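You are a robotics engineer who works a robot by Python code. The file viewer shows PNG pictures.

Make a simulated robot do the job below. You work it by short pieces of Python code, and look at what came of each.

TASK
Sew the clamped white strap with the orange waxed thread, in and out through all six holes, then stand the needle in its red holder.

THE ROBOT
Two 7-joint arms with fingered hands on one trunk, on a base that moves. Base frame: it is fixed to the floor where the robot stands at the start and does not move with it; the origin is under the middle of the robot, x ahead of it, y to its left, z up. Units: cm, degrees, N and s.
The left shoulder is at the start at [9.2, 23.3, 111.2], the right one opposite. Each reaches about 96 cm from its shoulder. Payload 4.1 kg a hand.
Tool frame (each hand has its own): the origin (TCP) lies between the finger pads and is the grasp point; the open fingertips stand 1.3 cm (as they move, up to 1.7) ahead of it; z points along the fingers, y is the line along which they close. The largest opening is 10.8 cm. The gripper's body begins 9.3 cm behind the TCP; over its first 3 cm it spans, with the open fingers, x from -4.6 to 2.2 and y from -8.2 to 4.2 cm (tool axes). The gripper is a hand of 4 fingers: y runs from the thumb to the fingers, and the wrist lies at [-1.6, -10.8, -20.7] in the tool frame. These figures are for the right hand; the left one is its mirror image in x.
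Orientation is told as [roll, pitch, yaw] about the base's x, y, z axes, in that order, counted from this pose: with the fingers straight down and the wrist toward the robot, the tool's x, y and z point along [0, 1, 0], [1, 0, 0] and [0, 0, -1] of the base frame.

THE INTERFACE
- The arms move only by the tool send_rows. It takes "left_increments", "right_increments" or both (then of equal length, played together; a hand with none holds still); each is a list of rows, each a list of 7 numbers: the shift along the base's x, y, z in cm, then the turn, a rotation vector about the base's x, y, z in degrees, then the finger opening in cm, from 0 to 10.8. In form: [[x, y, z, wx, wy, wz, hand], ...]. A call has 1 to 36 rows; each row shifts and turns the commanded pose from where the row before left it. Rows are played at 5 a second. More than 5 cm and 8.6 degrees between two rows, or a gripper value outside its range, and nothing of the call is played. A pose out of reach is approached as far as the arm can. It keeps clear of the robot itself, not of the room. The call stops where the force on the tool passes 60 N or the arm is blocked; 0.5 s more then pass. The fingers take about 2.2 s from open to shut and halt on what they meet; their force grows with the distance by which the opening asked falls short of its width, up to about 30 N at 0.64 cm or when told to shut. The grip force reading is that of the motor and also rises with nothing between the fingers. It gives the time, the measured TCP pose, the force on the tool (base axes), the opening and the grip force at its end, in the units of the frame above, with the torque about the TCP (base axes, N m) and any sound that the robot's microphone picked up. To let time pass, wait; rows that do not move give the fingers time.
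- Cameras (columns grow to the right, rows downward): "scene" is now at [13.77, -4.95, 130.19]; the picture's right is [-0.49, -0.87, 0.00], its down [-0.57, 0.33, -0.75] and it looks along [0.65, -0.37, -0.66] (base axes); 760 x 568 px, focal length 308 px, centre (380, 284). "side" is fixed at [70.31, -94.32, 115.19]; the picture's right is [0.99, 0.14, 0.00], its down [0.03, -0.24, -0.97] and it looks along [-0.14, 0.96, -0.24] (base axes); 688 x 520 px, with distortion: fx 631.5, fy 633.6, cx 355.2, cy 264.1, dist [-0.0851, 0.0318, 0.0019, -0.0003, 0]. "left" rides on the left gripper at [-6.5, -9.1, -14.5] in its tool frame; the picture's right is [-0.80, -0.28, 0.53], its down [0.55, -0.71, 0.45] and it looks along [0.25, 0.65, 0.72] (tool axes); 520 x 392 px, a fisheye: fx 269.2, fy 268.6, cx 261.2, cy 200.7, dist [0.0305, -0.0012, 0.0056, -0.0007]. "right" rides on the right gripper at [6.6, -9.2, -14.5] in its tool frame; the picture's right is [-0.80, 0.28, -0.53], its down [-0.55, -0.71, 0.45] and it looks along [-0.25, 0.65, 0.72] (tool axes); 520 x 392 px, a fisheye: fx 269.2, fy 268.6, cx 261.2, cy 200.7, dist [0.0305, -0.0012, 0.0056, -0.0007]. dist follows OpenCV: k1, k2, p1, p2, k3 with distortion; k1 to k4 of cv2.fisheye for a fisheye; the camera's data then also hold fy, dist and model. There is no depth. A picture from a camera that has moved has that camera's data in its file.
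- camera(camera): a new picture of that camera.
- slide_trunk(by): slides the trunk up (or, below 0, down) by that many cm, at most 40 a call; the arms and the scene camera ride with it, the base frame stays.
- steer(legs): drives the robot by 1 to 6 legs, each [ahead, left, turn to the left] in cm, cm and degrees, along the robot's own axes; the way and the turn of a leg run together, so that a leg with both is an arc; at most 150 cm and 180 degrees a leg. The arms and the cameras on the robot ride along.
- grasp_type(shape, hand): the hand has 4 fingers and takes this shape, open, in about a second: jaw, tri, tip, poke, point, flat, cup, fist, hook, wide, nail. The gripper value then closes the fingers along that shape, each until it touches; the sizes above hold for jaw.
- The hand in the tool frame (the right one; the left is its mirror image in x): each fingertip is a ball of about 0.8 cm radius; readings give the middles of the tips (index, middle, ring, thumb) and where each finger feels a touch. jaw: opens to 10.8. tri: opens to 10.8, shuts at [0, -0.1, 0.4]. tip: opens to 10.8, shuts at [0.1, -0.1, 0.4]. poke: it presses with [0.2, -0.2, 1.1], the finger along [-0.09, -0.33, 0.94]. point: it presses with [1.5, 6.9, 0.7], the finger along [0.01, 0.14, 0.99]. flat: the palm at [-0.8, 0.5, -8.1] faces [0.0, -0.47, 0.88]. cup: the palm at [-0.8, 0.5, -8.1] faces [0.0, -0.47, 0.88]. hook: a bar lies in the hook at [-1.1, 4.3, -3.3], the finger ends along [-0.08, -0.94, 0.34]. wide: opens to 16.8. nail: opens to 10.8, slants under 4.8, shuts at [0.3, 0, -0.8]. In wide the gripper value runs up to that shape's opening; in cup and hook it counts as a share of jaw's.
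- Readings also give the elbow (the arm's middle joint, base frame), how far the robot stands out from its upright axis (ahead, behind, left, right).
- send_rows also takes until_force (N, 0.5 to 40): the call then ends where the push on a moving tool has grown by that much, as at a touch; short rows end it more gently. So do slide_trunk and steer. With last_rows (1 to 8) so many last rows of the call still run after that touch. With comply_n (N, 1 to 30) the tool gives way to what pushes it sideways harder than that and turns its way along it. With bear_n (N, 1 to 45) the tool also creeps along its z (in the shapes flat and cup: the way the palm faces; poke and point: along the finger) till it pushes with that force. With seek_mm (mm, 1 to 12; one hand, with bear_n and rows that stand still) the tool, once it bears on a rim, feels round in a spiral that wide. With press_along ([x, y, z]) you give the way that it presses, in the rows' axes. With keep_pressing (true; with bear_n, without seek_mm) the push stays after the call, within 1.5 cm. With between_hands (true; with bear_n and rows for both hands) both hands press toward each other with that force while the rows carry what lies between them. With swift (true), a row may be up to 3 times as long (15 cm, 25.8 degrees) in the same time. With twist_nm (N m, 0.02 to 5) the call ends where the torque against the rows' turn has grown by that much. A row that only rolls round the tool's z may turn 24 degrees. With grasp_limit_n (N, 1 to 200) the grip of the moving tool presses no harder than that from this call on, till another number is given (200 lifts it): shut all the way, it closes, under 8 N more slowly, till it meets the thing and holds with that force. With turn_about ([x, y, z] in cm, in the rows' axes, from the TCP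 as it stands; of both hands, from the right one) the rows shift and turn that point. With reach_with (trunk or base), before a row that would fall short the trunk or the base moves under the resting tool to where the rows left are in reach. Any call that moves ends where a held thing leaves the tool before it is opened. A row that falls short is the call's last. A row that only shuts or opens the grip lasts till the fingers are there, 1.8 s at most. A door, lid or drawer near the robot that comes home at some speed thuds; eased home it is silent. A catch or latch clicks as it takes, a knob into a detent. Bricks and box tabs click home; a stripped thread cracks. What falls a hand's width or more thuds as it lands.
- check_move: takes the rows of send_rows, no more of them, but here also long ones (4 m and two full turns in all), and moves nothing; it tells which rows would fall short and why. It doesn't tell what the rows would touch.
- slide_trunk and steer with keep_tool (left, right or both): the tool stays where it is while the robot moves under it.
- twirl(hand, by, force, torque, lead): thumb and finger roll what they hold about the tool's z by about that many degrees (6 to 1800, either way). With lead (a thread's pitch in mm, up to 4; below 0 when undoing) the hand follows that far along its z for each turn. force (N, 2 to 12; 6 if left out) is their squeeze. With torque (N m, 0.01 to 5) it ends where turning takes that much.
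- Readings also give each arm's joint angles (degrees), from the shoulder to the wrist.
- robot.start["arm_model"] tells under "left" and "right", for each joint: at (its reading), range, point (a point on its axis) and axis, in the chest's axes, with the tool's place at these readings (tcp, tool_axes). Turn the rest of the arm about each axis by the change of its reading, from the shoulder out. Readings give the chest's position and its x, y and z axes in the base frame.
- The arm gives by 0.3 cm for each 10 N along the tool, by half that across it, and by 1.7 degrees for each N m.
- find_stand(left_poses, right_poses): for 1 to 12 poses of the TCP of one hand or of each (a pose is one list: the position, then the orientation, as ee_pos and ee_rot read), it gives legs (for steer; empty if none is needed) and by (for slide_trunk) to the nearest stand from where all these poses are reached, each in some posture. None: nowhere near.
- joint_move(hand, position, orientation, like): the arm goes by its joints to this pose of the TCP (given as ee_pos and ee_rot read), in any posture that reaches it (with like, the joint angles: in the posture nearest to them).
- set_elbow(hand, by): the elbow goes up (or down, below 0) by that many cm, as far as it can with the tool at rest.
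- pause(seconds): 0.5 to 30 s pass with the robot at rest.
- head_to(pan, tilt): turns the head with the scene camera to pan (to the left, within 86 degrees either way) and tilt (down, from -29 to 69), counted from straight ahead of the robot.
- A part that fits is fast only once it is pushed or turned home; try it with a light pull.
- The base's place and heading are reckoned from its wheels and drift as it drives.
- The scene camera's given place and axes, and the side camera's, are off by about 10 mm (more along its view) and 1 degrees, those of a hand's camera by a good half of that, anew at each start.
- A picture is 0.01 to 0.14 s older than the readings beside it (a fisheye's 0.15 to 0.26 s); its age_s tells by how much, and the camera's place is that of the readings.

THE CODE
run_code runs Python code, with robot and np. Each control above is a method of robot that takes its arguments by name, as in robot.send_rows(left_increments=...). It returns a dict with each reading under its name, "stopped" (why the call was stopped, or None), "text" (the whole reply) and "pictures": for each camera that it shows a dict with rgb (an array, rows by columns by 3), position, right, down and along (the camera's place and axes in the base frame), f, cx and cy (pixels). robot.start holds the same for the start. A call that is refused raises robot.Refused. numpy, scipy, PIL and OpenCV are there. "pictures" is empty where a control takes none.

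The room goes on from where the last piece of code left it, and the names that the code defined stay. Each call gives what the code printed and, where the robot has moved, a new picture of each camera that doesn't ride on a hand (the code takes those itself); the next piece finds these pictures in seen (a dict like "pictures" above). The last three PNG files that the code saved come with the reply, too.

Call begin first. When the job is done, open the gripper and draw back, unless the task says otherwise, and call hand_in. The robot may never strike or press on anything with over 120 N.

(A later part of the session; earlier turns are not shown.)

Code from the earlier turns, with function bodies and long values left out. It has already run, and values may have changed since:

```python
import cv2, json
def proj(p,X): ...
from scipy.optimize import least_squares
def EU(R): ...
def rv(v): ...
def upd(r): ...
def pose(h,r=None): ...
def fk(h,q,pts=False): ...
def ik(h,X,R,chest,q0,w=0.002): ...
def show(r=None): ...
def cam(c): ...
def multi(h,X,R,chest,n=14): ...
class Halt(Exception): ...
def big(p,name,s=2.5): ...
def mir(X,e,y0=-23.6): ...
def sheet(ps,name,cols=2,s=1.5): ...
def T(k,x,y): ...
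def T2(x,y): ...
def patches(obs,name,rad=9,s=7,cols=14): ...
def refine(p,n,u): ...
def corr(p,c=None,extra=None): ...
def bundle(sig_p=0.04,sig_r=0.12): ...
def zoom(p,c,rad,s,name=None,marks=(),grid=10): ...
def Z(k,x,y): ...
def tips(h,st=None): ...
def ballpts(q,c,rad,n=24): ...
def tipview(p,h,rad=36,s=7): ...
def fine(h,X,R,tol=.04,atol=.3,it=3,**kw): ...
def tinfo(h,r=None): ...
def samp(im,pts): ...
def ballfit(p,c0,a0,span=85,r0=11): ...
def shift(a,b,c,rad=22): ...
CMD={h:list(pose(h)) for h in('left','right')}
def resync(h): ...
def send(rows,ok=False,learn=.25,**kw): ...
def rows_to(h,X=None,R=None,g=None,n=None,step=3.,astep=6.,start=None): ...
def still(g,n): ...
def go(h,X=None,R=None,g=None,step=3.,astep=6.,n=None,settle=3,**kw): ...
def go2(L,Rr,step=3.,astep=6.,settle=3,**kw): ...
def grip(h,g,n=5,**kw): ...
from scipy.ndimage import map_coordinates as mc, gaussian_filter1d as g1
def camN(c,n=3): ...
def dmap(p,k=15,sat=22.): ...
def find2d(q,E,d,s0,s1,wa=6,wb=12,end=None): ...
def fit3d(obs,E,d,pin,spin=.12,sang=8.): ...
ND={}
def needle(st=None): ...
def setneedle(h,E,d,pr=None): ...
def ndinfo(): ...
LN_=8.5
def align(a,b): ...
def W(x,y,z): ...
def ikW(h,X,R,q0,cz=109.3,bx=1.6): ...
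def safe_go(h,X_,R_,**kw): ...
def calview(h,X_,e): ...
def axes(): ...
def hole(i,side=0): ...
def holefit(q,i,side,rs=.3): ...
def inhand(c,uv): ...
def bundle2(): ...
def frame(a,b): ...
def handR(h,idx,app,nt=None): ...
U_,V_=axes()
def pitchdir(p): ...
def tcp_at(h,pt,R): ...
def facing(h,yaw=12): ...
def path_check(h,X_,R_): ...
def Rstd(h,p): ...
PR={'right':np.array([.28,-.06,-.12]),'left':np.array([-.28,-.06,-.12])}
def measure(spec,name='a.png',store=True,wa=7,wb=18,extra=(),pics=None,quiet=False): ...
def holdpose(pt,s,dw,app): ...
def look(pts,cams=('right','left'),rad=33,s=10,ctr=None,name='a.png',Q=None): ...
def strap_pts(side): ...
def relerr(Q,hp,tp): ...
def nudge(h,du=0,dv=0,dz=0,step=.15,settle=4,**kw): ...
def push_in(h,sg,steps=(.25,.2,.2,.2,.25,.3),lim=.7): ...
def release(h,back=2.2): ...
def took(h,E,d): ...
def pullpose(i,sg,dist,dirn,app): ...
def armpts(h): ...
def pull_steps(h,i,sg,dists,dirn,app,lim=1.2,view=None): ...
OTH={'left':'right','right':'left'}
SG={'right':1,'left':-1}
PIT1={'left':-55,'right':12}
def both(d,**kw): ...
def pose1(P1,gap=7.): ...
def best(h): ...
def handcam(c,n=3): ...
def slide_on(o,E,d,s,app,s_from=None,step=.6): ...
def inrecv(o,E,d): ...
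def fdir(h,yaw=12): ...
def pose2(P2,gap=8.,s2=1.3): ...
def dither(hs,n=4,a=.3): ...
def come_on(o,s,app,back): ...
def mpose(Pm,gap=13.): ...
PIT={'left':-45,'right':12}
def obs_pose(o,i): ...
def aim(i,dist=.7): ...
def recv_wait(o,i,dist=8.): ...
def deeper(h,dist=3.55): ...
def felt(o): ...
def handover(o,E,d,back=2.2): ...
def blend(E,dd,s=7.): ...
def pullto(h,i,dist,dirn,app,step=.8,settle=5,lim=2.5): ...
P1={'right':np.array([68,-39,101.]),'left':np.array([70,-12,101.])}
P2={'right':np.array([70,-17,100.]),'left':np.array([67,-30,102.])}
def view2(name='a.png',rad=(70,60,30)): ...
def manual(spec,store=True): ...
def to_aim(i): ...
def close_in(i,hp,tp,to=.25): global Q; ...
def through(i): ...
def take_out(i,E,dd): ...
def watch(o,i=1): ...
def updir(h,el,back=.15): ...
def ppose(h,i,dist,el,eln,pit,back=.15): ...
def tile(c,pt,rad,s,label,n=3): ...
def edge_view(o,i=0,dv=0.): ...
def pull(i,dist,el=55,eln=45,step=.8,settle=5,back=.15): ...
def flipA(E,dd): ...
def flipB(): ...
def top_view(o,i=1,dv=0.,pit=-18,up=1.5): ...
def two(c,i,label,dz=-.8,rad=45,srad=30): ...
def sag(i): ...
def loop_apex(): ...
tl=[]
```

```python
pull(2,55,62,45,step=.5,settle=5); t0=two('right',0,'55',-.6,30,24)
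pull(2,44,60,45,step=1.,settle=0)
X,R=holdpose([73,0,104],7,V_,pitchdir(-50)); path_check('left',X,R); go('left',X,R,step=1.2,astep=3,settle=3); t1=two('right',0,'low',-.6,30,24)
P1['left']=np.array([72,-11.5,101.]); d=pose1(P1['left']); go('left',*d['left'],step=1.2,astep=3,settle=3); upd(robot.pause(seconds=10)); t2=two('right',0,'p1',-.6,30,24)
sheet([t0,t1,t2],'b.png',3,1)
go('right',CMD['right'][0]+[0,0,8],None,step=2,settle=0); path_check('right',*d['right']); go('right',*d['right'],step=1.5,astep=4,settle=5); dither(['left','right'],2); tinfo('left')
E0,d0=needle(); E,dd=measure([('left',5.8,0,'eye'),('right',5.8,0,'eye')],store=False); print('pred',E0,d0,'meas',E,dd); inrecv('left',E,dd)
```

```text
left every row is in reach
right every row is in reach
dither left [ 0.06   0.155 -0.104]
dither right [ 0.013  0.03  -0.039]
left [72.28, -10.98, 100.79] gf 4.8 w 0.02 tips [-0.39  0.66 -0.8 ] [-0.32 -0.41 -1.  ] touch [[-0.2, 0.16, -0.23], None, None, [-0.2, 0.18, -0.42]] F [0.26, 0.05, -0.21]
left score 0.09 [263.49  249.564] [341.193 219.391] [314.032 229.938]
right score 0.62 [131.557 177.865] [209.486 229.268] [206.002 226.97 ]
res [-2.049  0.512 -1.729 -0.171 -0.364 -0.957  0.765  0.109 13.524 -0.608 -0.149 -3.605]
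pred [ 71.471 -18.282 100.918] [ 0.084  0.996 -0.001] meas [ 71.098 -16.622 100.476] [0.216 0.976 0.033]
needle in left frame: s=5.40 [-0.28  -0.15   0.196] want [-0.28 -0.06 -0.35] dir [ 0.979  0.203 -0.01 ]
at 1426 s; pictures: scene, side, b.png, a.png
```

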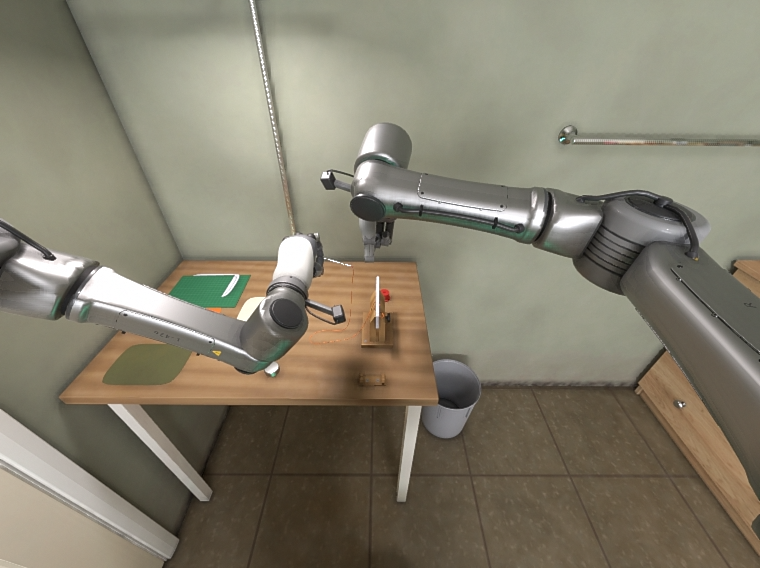

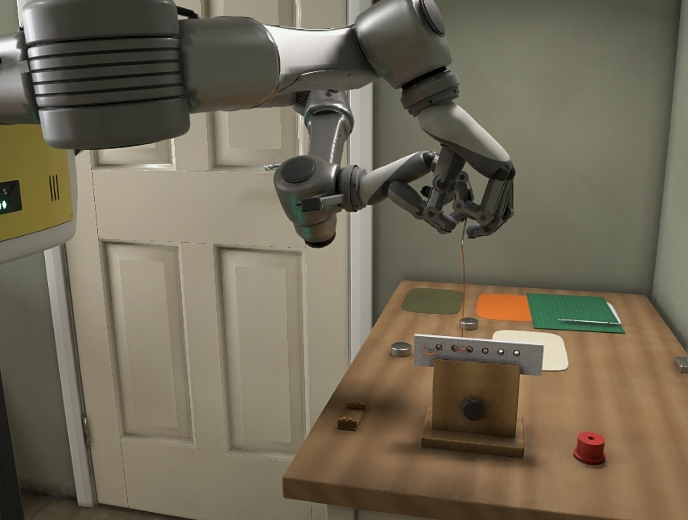

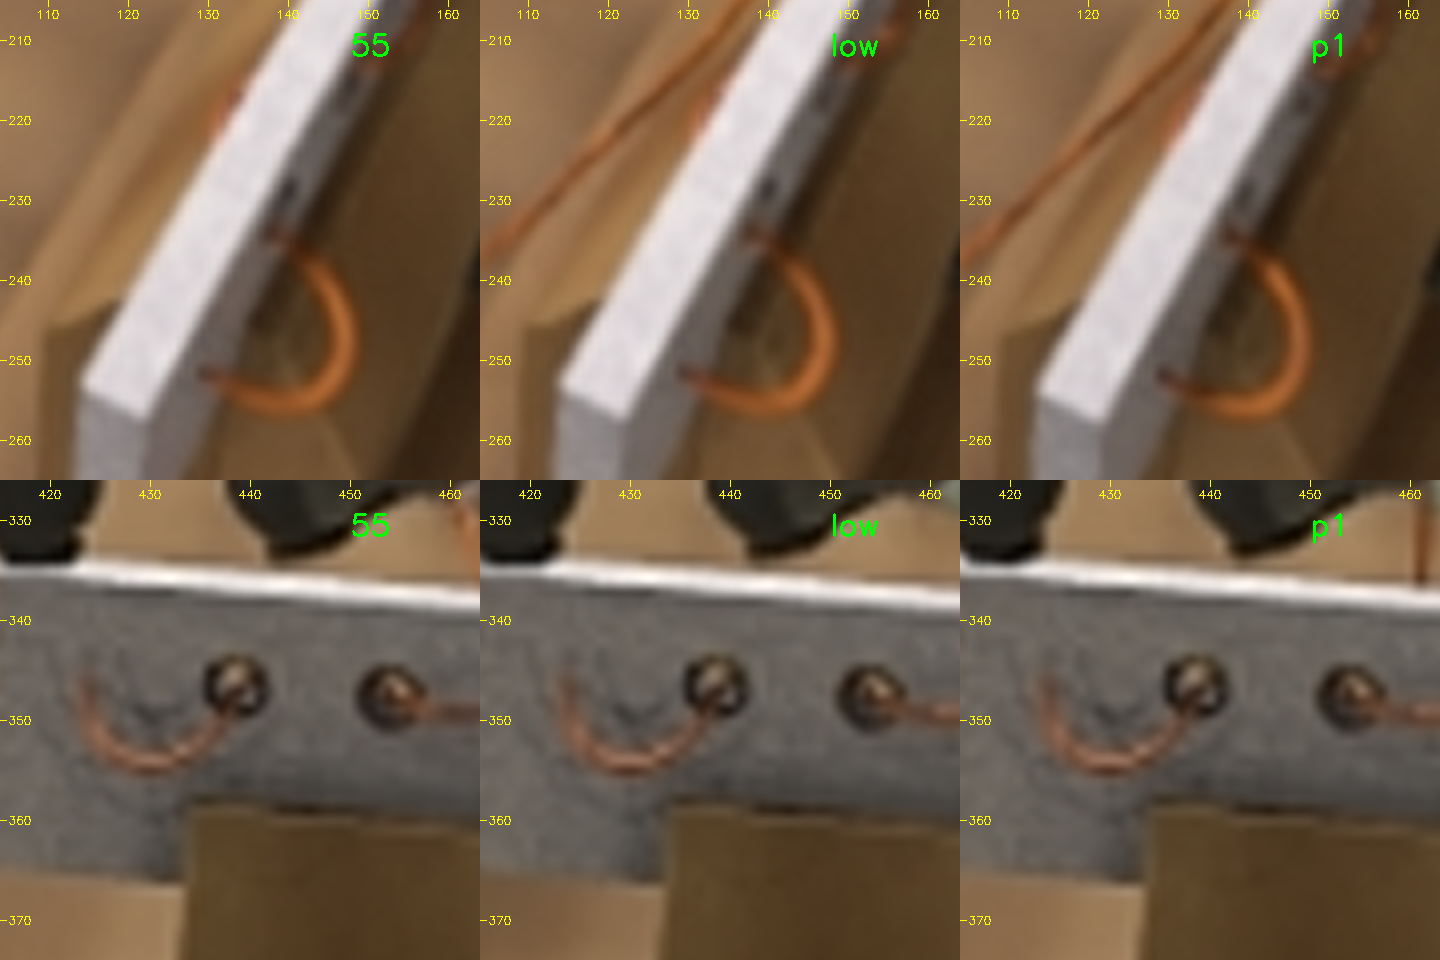

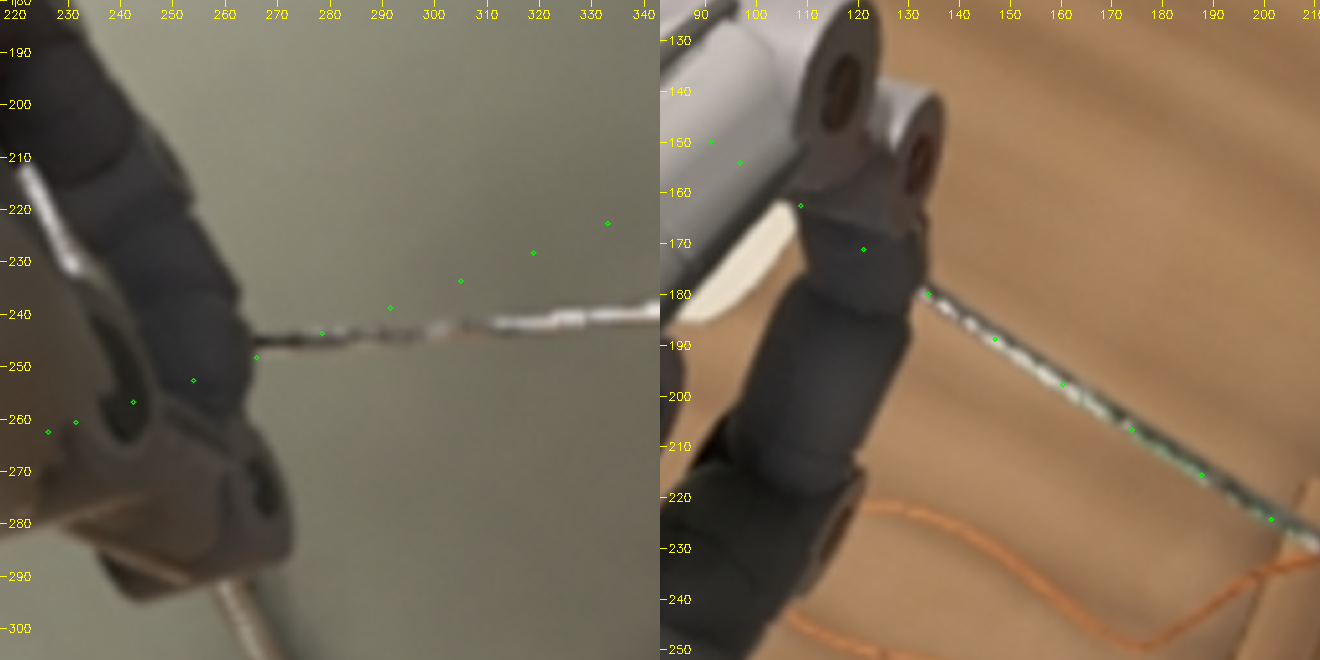

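```python
ND['E'],ND['d']=ND['E'].copy(),ND['d'].copy()
import functools
_f=fit3d
fit3d=functools.partial(_f,sang=40.,spin=.2)
manual([('left',(266,245.3),(342,238.9),None,0),('right',(134,179.6),(209,229),None,0)])
fit3d=_f
E,dd=measure([('left',5.8,0,'eye'),('right',5.8,0,'eye')]); tinfo('left')
```

```text
res [ 0.511  0.115 -0.53  -0.    -0.    -0.    -0.073  0.007 -0.106  0.008]
needle in left s=7.03 pinch [-0.275  0.097 -0.095] dir [ 0.895  0.372 -0.246] slopes y 22.5 z -15.4
left score 0.58 [271.395 245.784] [356.693 238.176] [360.455 237.84 ]
right score 0.65 [139.75  183.641] [212.237 230.618] [205.958 226.549]
res [ 0.374  0.248 -0.857 -0.025  0.01  -0.045 -0.024 -0.326 -2.796 -0.333  0.185  4.742]
needle in left s=6.75 pinch [-0.247  0.055 -0.068] dir [ 0.894  0.368 -0.256] slopes y 22.4 z -16.0
left [72.28, -10.98, 100.79] gf 4.8 w 0.02 tips [-0.39  0.66 -0.8 ] [-0.32 -0.41 -1.  ] touch [[-0.2, 0.16, -0.23], None, None, [-0.2, 0.18, -0.42]] F [0.26, 0.05, -0.21]
at 1426 s; pictures: a.png
```

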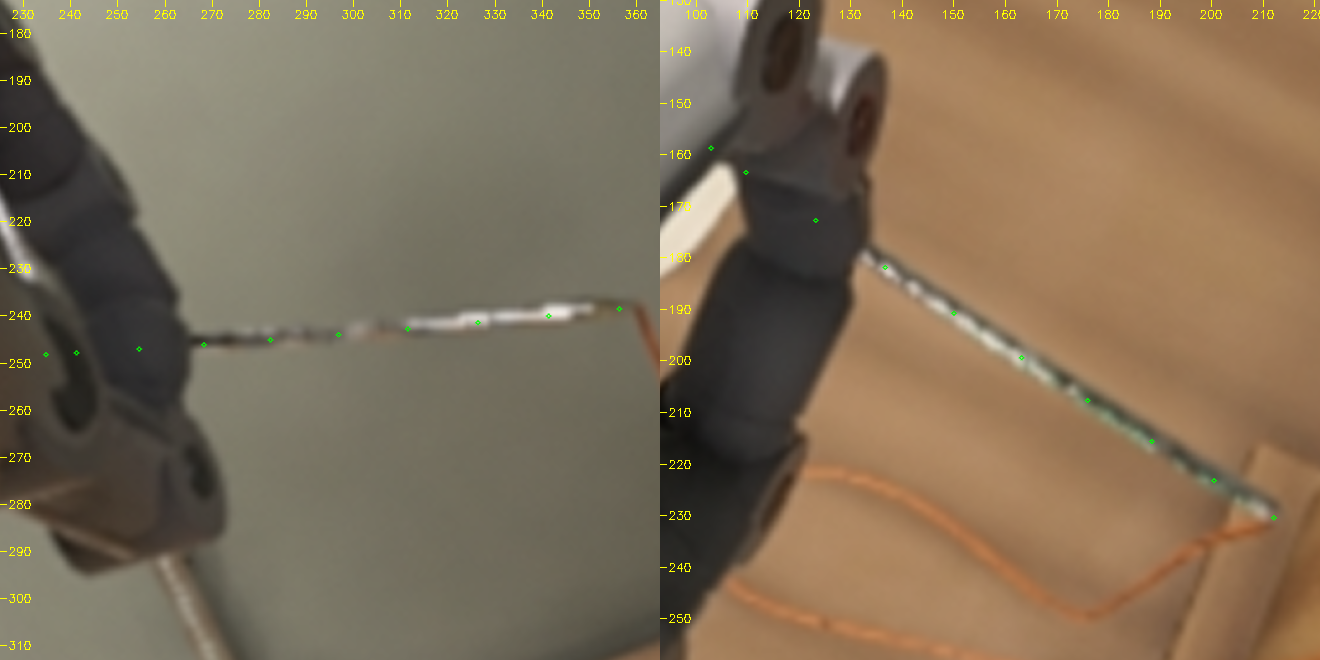

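```python
E,dd=manual([('left',(266,245.3),(352,238.3),(360.3,237.7),0),('right',(134,179.8),(211,229),(213,230.3),0)])
def flipA(E,dd):
    h=ND['h']; o=OTH[h]; setneedle(h,E,dd,best(h)); s=np.dot(PR[h]-ND['E'],ND['d']); ndinfo()
    slide_on(o,E,dd,min(4.2,s-2.8),pitchdir(PIT1[o]),s_from=-1.5); E,dd=needle()
    p,R=CMD[o]; go(o,p+.05*R[:,2],None,settle=3); inrecv(o,E,dd)
    Q=look([E+dd*s for s in np.r_[0:8.01:1]],rad=55,s=6,ctr=E+dd*4.15,name=None); t=ND['tiles']; sheet(t,'b.png',2,1)
    handover(o,E,dd)
    go(h,CMD[h][0]-7*SG[h]*V_,None,step=1.5,settle=5); tinfo(o)
    E,dd=measure([(o,5.4,8.5,'tip'),(h,5.4,8.5,None)]+([(h,2.8,0,None)] if o=='right' else []),name=None); sheet(t+ND['tiles'],'b.png',2,.8)
    d=pose2(P2[o])
    for k in d: path_check(k,*d[k])
    both(d,step=1.5,astep=4,settle=5); dither(['left','right'],2); tinfo(o); return view2()
P2['right']=np.array([71,-16.5,100.])
Q=flipA(E,dd)
```

```text
res [ 0.863  0.149 -0.69  -0.001 -0.     0.006 -0.207 -0.165 -0.906 -0.218  0.086  1.061]
needle in left s=6.94 pinch [-0.271  0.087 -0.117] dir [ 0.891  0.367 -0.266] slopes y 22.4 z -16.6
needle in left s=6.94 pinch [-0.271  0.087 -0.117] dir [ 0.891  0.367 -0.266] slopes y 22.4 z -16.6
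needle in right frame: s=4.08 [ 0.28  -0.066 -0.363] want [ 0.28 -0.06 -0.35] dir [ 0.99  -0.102  0.1  ]
right [71.84, -14.12, 99.72] gf 4.5 w 0.0 tips [ 0.46  0.55 -0.74] [ 0.28 -0.61 -0.86] touch [[0.2, 0.17, -0.13], None, None, [0.15, -0.01, -0.15]] F [0.22, -0.31, 0.16]
needle in right s=4.06 pinch [ 0.258 -0.063 -0.135] dir [ 0.99  -0.102  0.1  ] slopes y -5.9 z 5.8
right [71.82, -14.1, 99.71] gf 4.9 w 0.0 tips [ 0.26  0.55 -0.73] [ 0.24 -0.54 -0.72] touch [[0.22, 0.12, -0.22], None, None, [0.22, 0.01, -0.09]] F [-0.2, -0.9, 0.2]
right [71.74, -14.13, 99.58] gf 4.9 w 0.0 tips [ 0.26  0.55 -0.73] [ 0.24 -0.54 -0.72] touch [[0.2, 0.1, -0.21], None, None, [0.24, 0.05, -0.17]] F [0.1, 0.02, -0.1]
right score 0.66 [252.233 236.733] [208.597 215.904] [208.753 215.979]
left score 0.55 [380.098 221.149] [339.018 229.246] None
left score 0.55 [414.153 214.164] [449.371 206.981] None
res [-1.095  0.329 -0.558  0.002 -0.013  0.018 -0.395  0.112  0.003 -0.154  0.411 -0.261  0.476]
needle in right s=4.10 pinch [ 0.221  0.042 -0.014] dir [ 0.984 -0.013  0.176] slopes y -0.7 z 10.1
right every row is in reach
left every row is in reach
dither left [0.02  0.125 0.133]
dither right [-0.008 -0.038 -0.05 ]
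right [70.95, -16.5, 99.73] gf 4.9 w 0.0 tips [ 0.39  0.51 -0.71] [ 0.24 -0.54 -0.72] touch [[0.18, 0.11, -0.27], None, None, [0.29, 0.03, -0.22]] F [-0.22, 0.15, 0.11]
at 1449 s; pictures: scene, side, b.png, a.png
```

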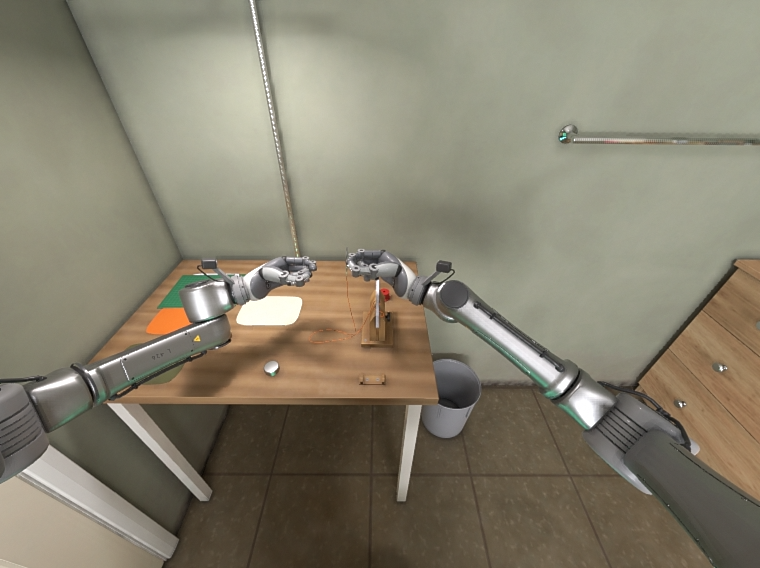

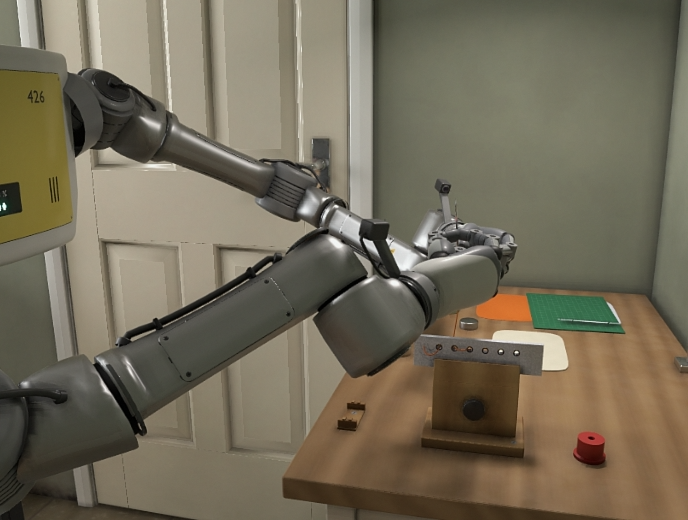

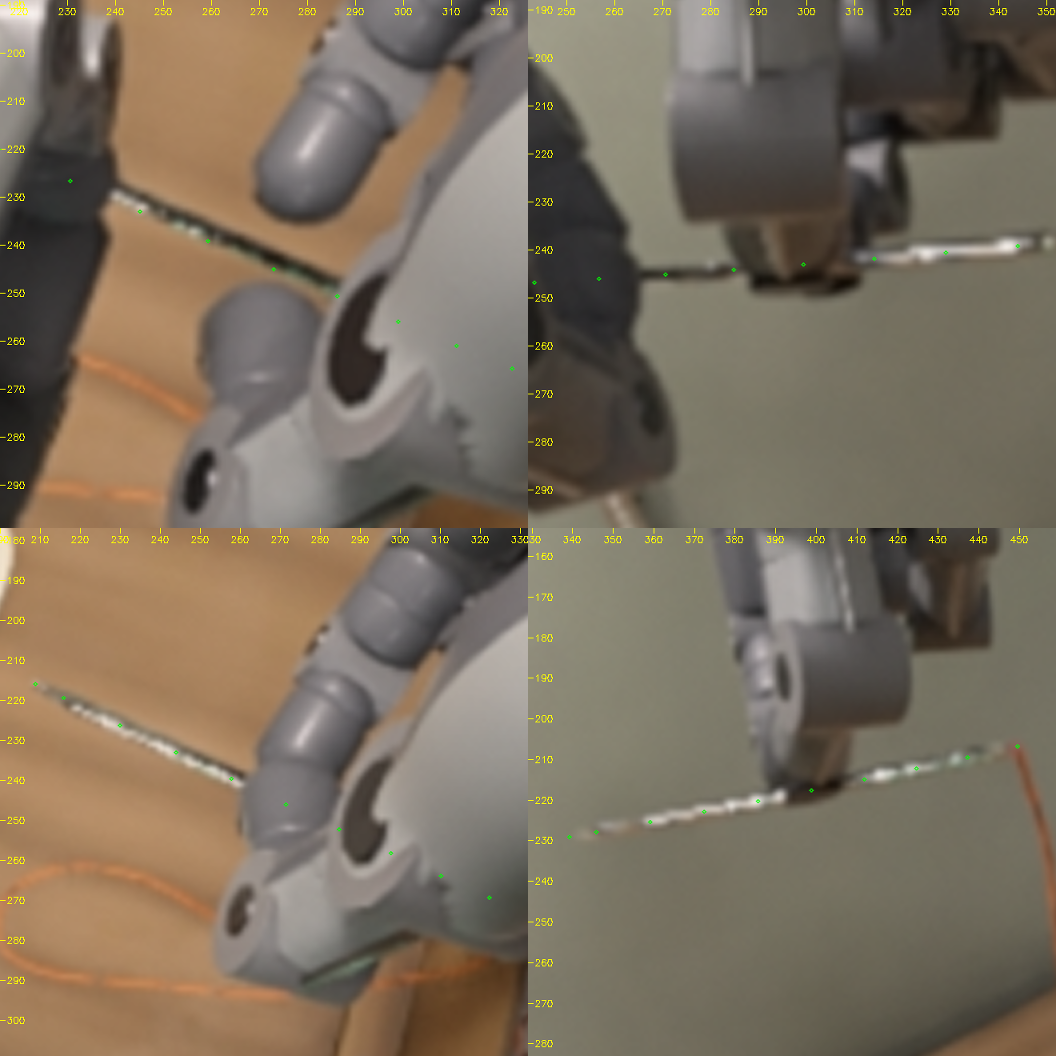

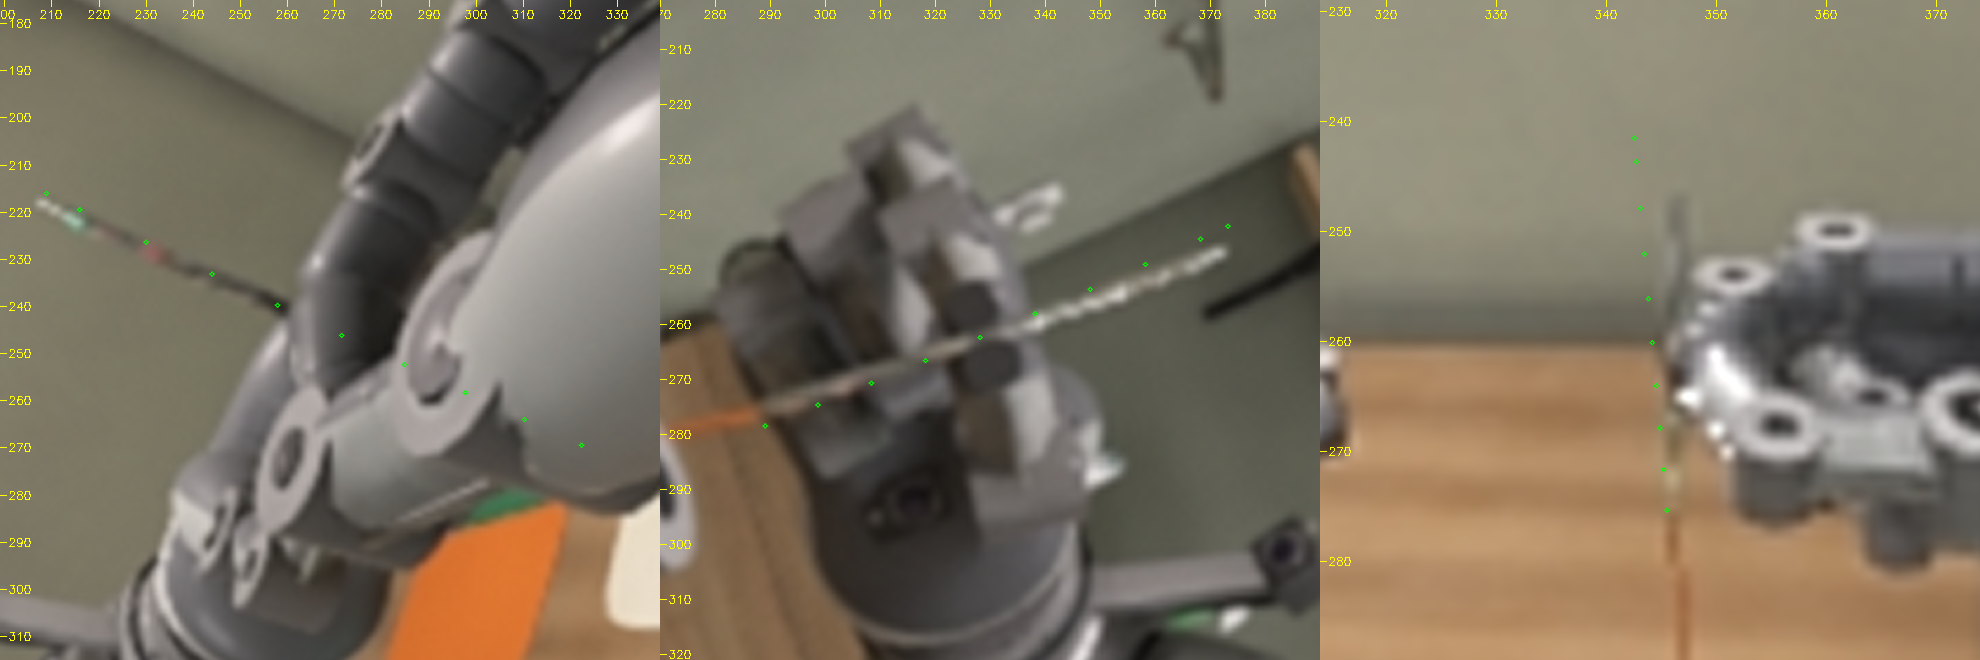

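```python
def refit2(Q,picks):
    """picks: {cam:(A,B)} two pixels on the needle; cameras other than the holder's may have an offset"""
    h=ND['h']; p,R=best(h); s0=np.dot(PR[h]-ND['E'],ND['d']); pin0=ND['E']+s0*ND['d']; sx=np.sign(ND['d'][0]); cs=list(picks)
    def ln(x):
        d=np.array([1,x[0],x[1]])*sx; d/=np.linalg.norm(d); return pin0+[0,x[2],x[3]]-s0*d,d
    def f(x):
        e,d=ln(x); res=[x[2]/.08,(pin0[2]+x[3]-PR[h][2])/.06]
        for k,c in enumerate(cs):
            a,b=proj(Q[c],[p+R@e,p+R@(e+LN_*d)]); m=proj(Q[c],[p+R@(e+s*d) for s in np.linspace(-.5,9,200)])
            t=(b-a)/np.linalg.norm(b-a); n=np.array([-t[1],t[0]])
            for pt in picks[c]:
                j=np.abs((m-pt)@t).argmin(); res.append(((m[j]-pt)@n+x[4+k])/(.5 if c!='scene' else .35))
            res.append(x[4+k]/{h:.2,'scene':5}.get(c,1.2))
        return np.array(res)
    x0=np.r_[ND['d'][1:]/ND['d'][0],0,0,np.zeros(len(cs))]; s=least_squares(f,x0,diff_step=1e-3,x_scale=.1); print('res',s.fun,'off',s.x[4:]); ND['E'],ND['d']=ln(s.x); ndinfo()
refit2(Q,{'right':((207.3,217.8),(260,240.5)),'left':((372.3,246.8),(288.5,275.8)),'scene':((346.7,247),(346,275.5))})
Q=view2()
```

```text
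res [-0.557  0.177  0.793 -0.593 -0.08   0.492 -0.537  0.108 -0.483  0.459  0.347] off [-0.016  0.129  1.733]
needle in right s=4.14 pinch [ 0.261 -0.003 -0.109] dir [ 0.99  -0.096  0.102] slopes y -5.5 z 5.9
at 1449 s; pictures: a.png
```

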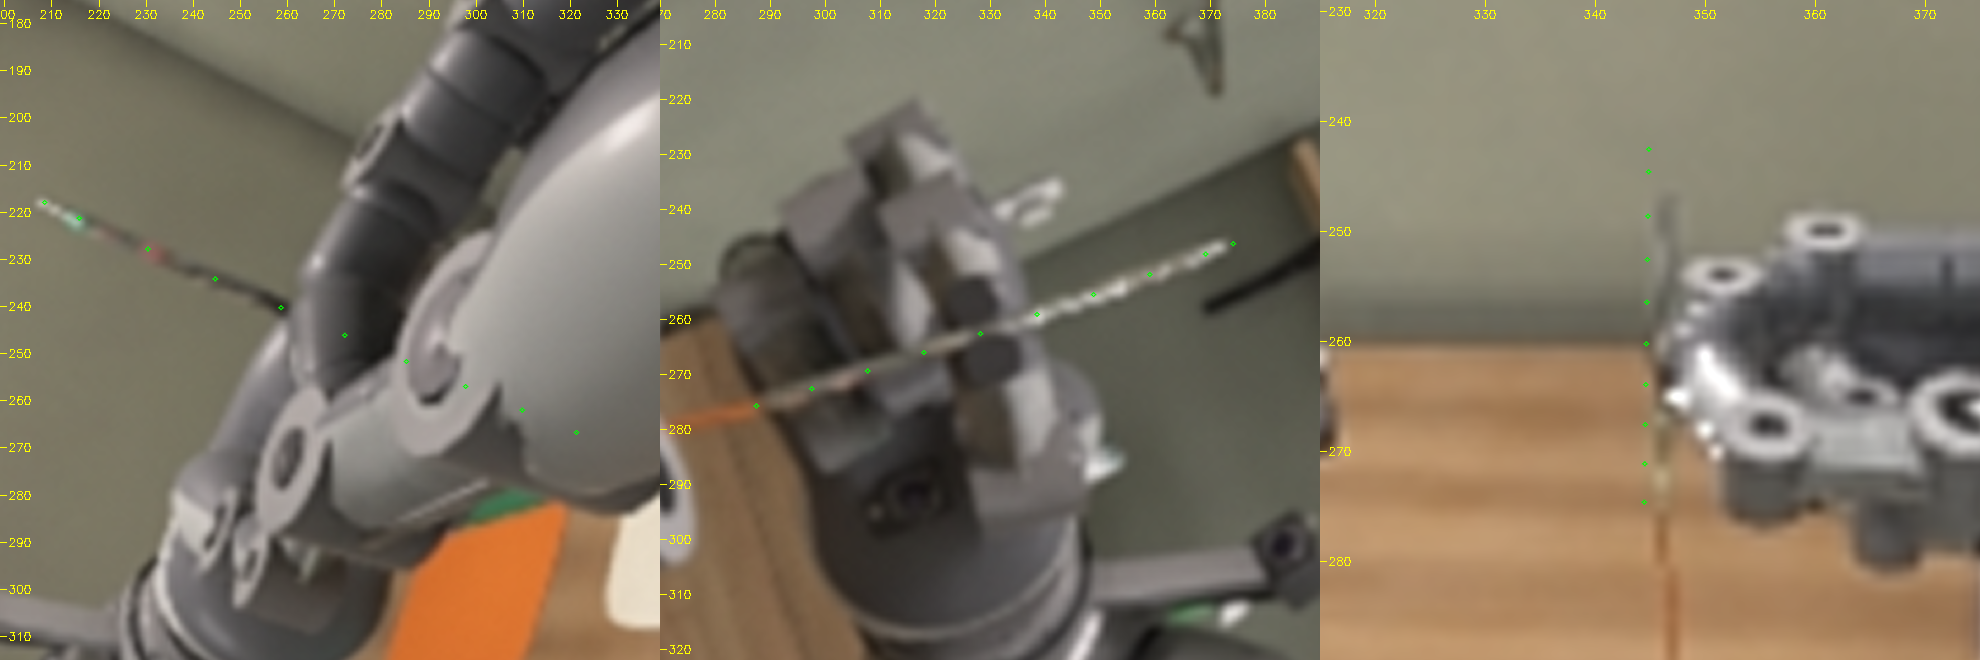

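```python
E,dd=flipB(); show()
```

```text
dither left [-0.026  0.074  0.006]
dither right [ 0.093 -0.045 -0.048]
needle in left frame: s=1.35 [-0.28  -0.051 -0.371] want [-0.28 -0.06 -0.35] dir [-0.99  -0.098  0.097]
right [71.08, -16.44, 99.55] gf 5.3 w 0.0 tips [ 0.39  0.51 -0.71] [ 0.24 -0.54 -0.72] touch [[0.13, 0.08, -0.27], None, None, [0.27, -0.01, -0.15]] F [-0.13, -0.34, -0.1]
left [71.14, -16.86, 96.78] gf 8.0 w 0.0 tips [-0.34  0.43 -0.82] [-0.2  -0.78 -0.88] touch [[-0.1, -0.02, -0.21], None, None, [-0.02, -0.07, -0.21]] F [-0.34, 0.38, -0.2]
needle in left s=1.33 pinch [-0.261 -0.049 -0.142] dir [-0.99  -0.099  0.098] slopes y 5.7 z -5.6
left [71.14, -16.9, 96.79] gf 8.1 w 0.0 tips [-0.31  0.46 -0.81] [-0.33 -0.55 -0.85] touch [[-0.11, 0.15, -0.29], None, None, [-0.16, -0.08, -0.2]] F [-0.1, -0.1, -0.4]
left every row is in reach
right every row is in reach
left [65.12, -3.16, 93.01] gf 7.8 w 0.0 tips [-0.37  0.41 -0.85] [-0.25 -0.61 -0.91] touch [[-0.18, -0.05, -0.39], None, None, [-0.38, -0.06, -0.08]] F [-0.26, -0.04, -0.29]
left score 0.66 [273.39  241.995] [354.854 209.312] [354.648 209.394]
right score 0.70 [ 99.968 164.363] [183.218 209.202] [183.574 209.394]
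res [ 0.161 -0.026  0.188 -0.016  0.012 -0.011 -0.115  0.019  0.213  0.139 -0.025 -0.199]
needle in left s=1.42 pinch [-0.252 -0.045 -0.095] dir [-0.983 -0.14   0.116] slopes y 8.1 z -6.7
t 1470.5 stopped None
  left [65.12, -3.16, 93.01] [-8.3, -27.3, 1.3] F [0.0, -0.1, 0.5] w 0.0 gf 7.8 nail q [81.9, 70.1, -112.5, 131.7, -5.2, -68.8, 127.7] elb [39.14, 30.85, 120.65]
  right [63.76, -16.72, 92.68] [3.8, 18.8, -10.6] F [-0.7, 1.0, -0.1] w 1.3 gf 0.1 nail q [87.2, 29.1, -78.6, 100.2, 71.0, -82.5, 98.5] elb [46.05, -50.83, 117.31]
at 1471 s; pictures: scene, side, b.png, a.png
```

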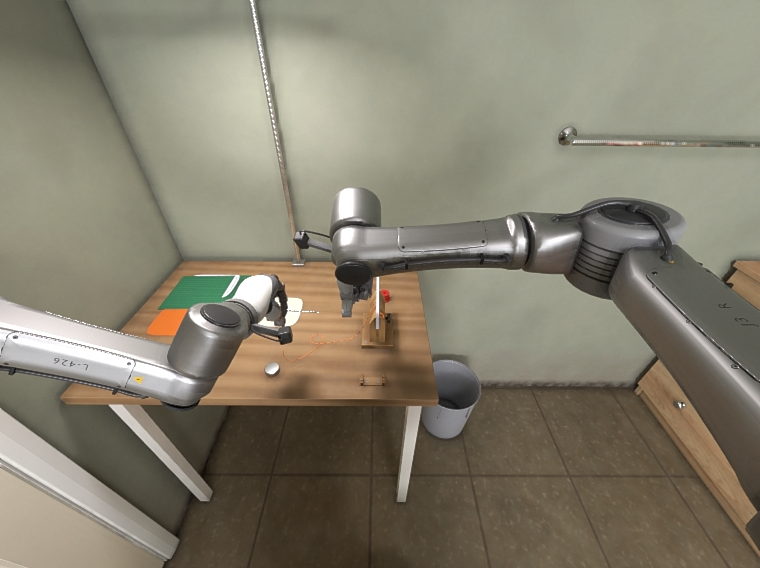

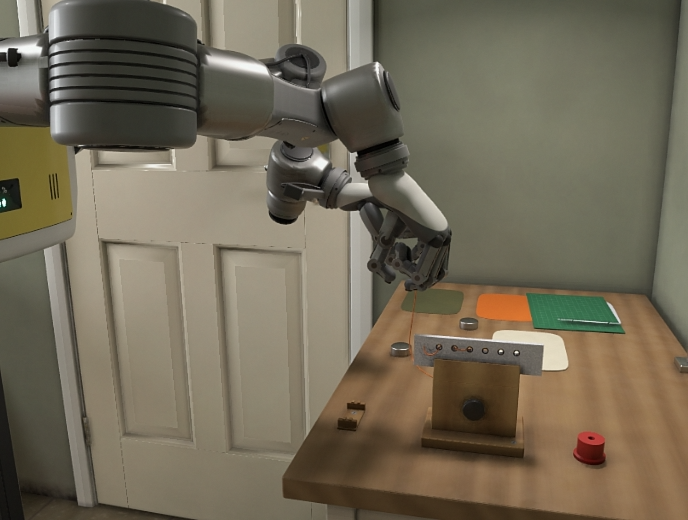

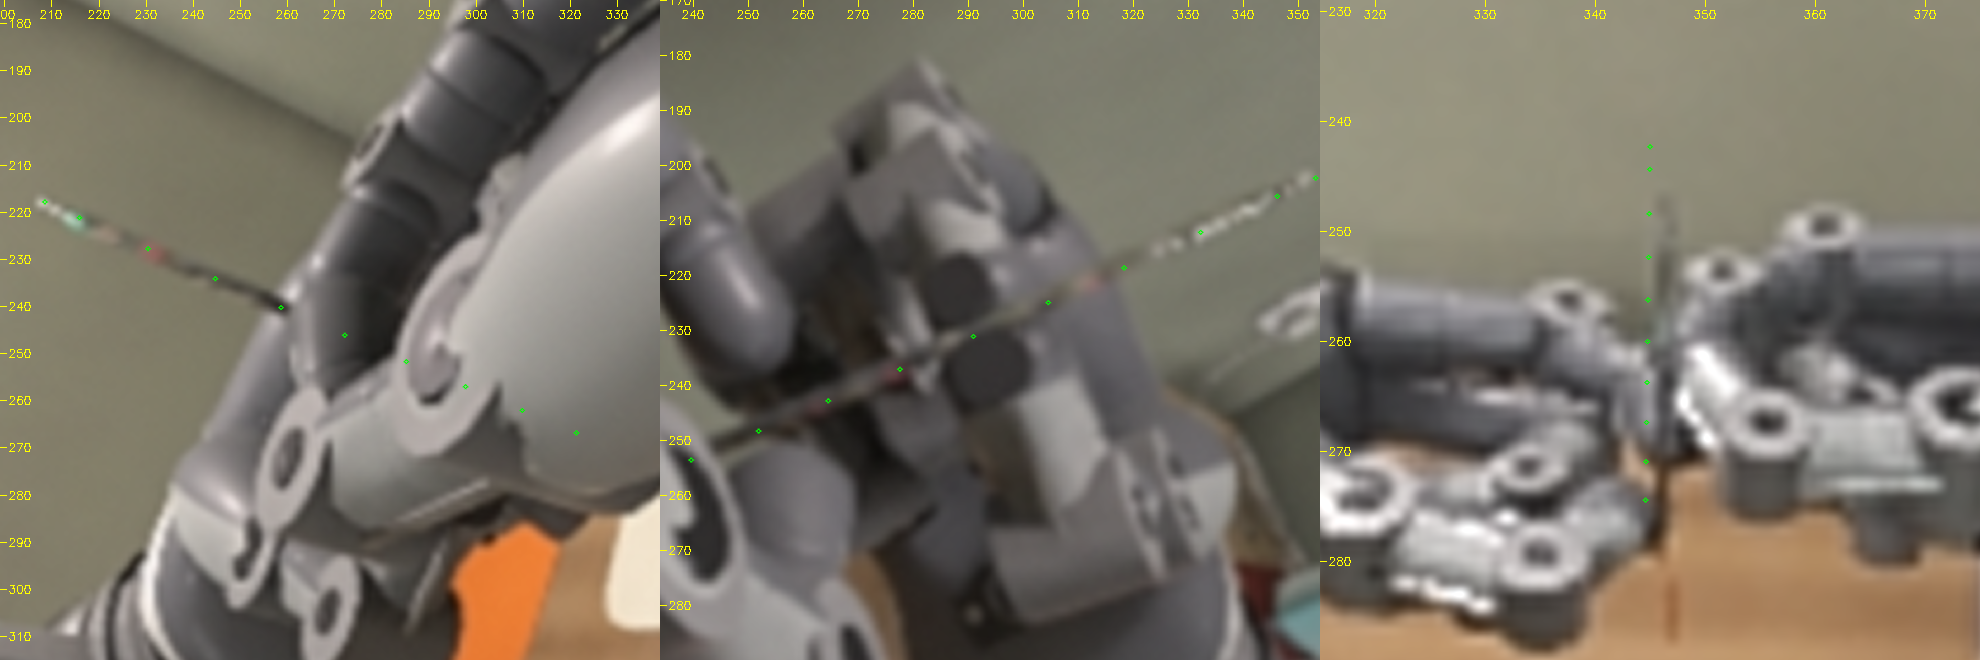

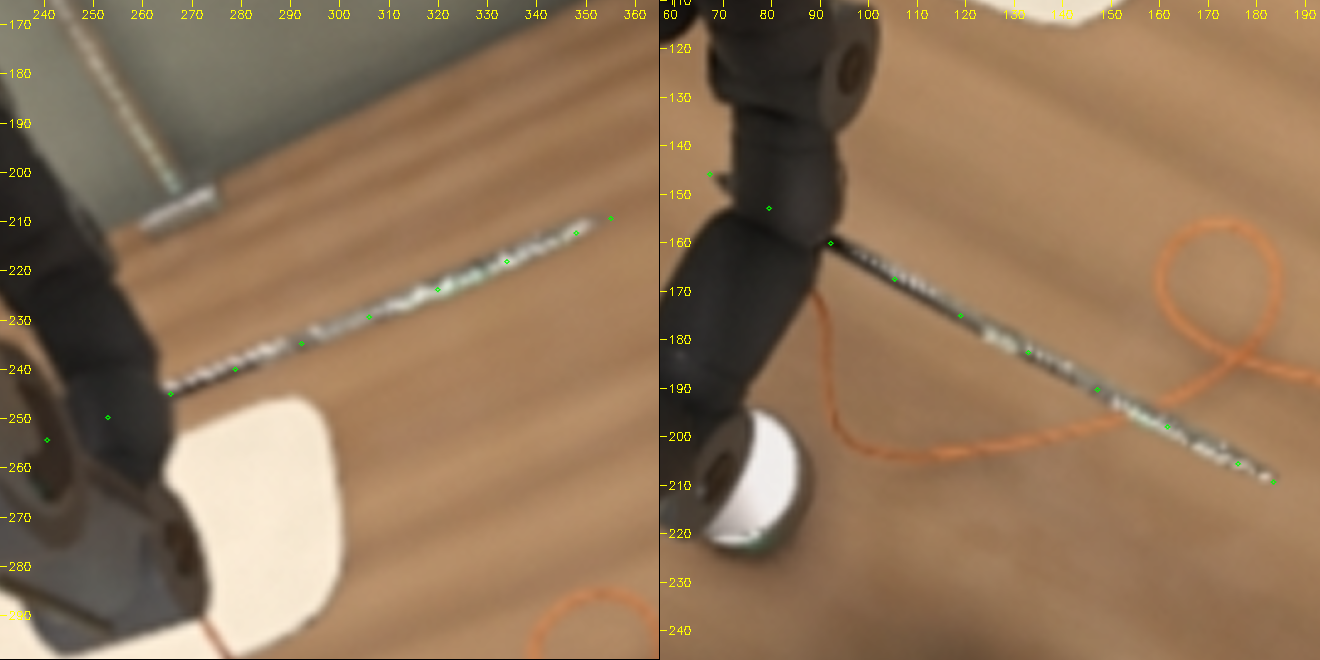

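```python
PIT['left']=-40; i=3; Q=to_aim(i); show()
```

```text
right every row is in reach
left every row is in reach
left [75.57, -15.0, 87.33] gf 7.8 w 0.0 tips [-0.37  0.41 -0.85] [-0.25 -0.61 -0.91] touch [[-0.19, -0.05, -0.32], None, None, [-0.28, -0.06, -0.05]] F [-0.34, 0.08, 0.1]
{'right': [[234.4, 232.2], [226.0, 227.8]], 'left': [[365.3, 205.3], [355.0, 209.3]]}
t 1483.2 stopped None
  left [75.57, -15.0, 87.33] [-13.2, -38.6, 5.7] F [-0.6, 0.7, 0.6] w 0.0 gf 7.8 nail q [74.1, 44.6, -106.6, 102.9, -12.8, -73.1, 135.0] elb [46.91, 18.54, 111.42]
  right [73.58, -25.06, 90.78] [4.5, 12.6, -10.6] F [0.6, 0.4, -0.1] w 1.3 gf 0.1 nail q [83.9, 33.4, -81.3, 89.1, 64.7, -73.0, 86.0] elb [45.31, -54.24, 116.28]
at 1483 s; pictures: scene, side, a.png
```

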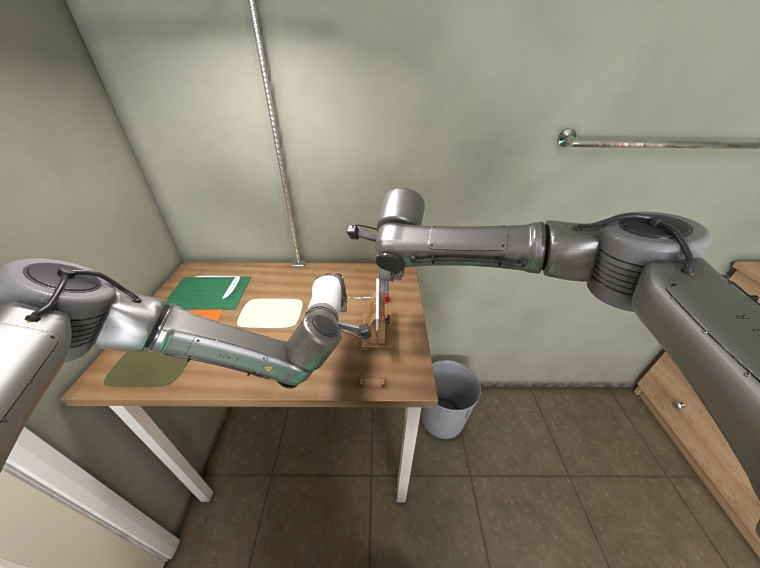

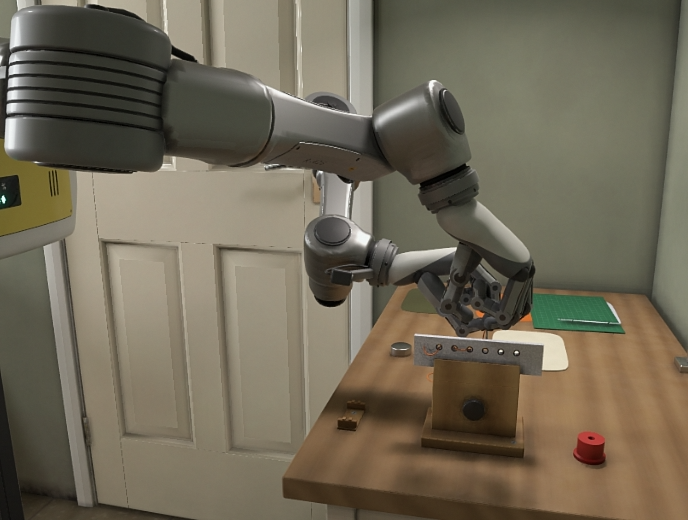

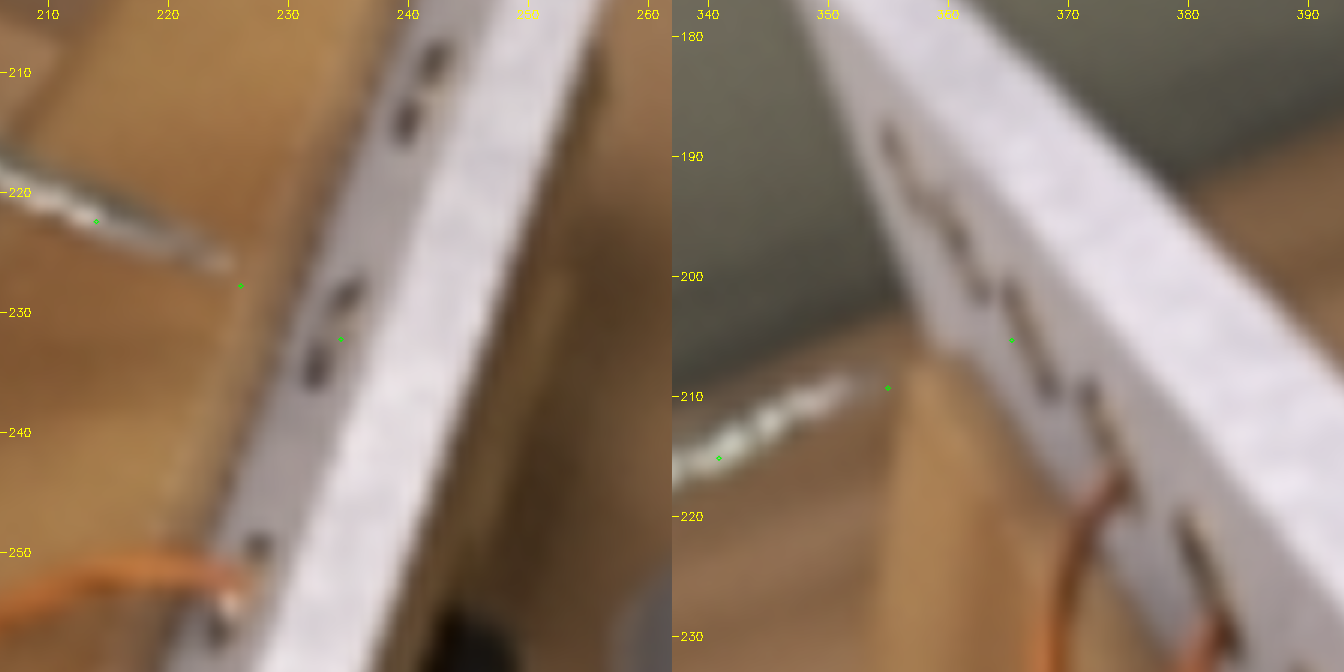

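```python
close_in(i,{'right':(233.7,231.8),'left':(366.9,205.1)},{'right':(225.6,226.4),'left':(354.4,207.8)})
```

```text
hole [ 74.681 -23.101  87.35 ] [0.079 0.079] tip [ 74.832 -22.319  87.488] [0.044 0.044] tip-hole UVZ [0.086 0.791 0.138]
at 1485 s; pictures: scene, side, a.png
```

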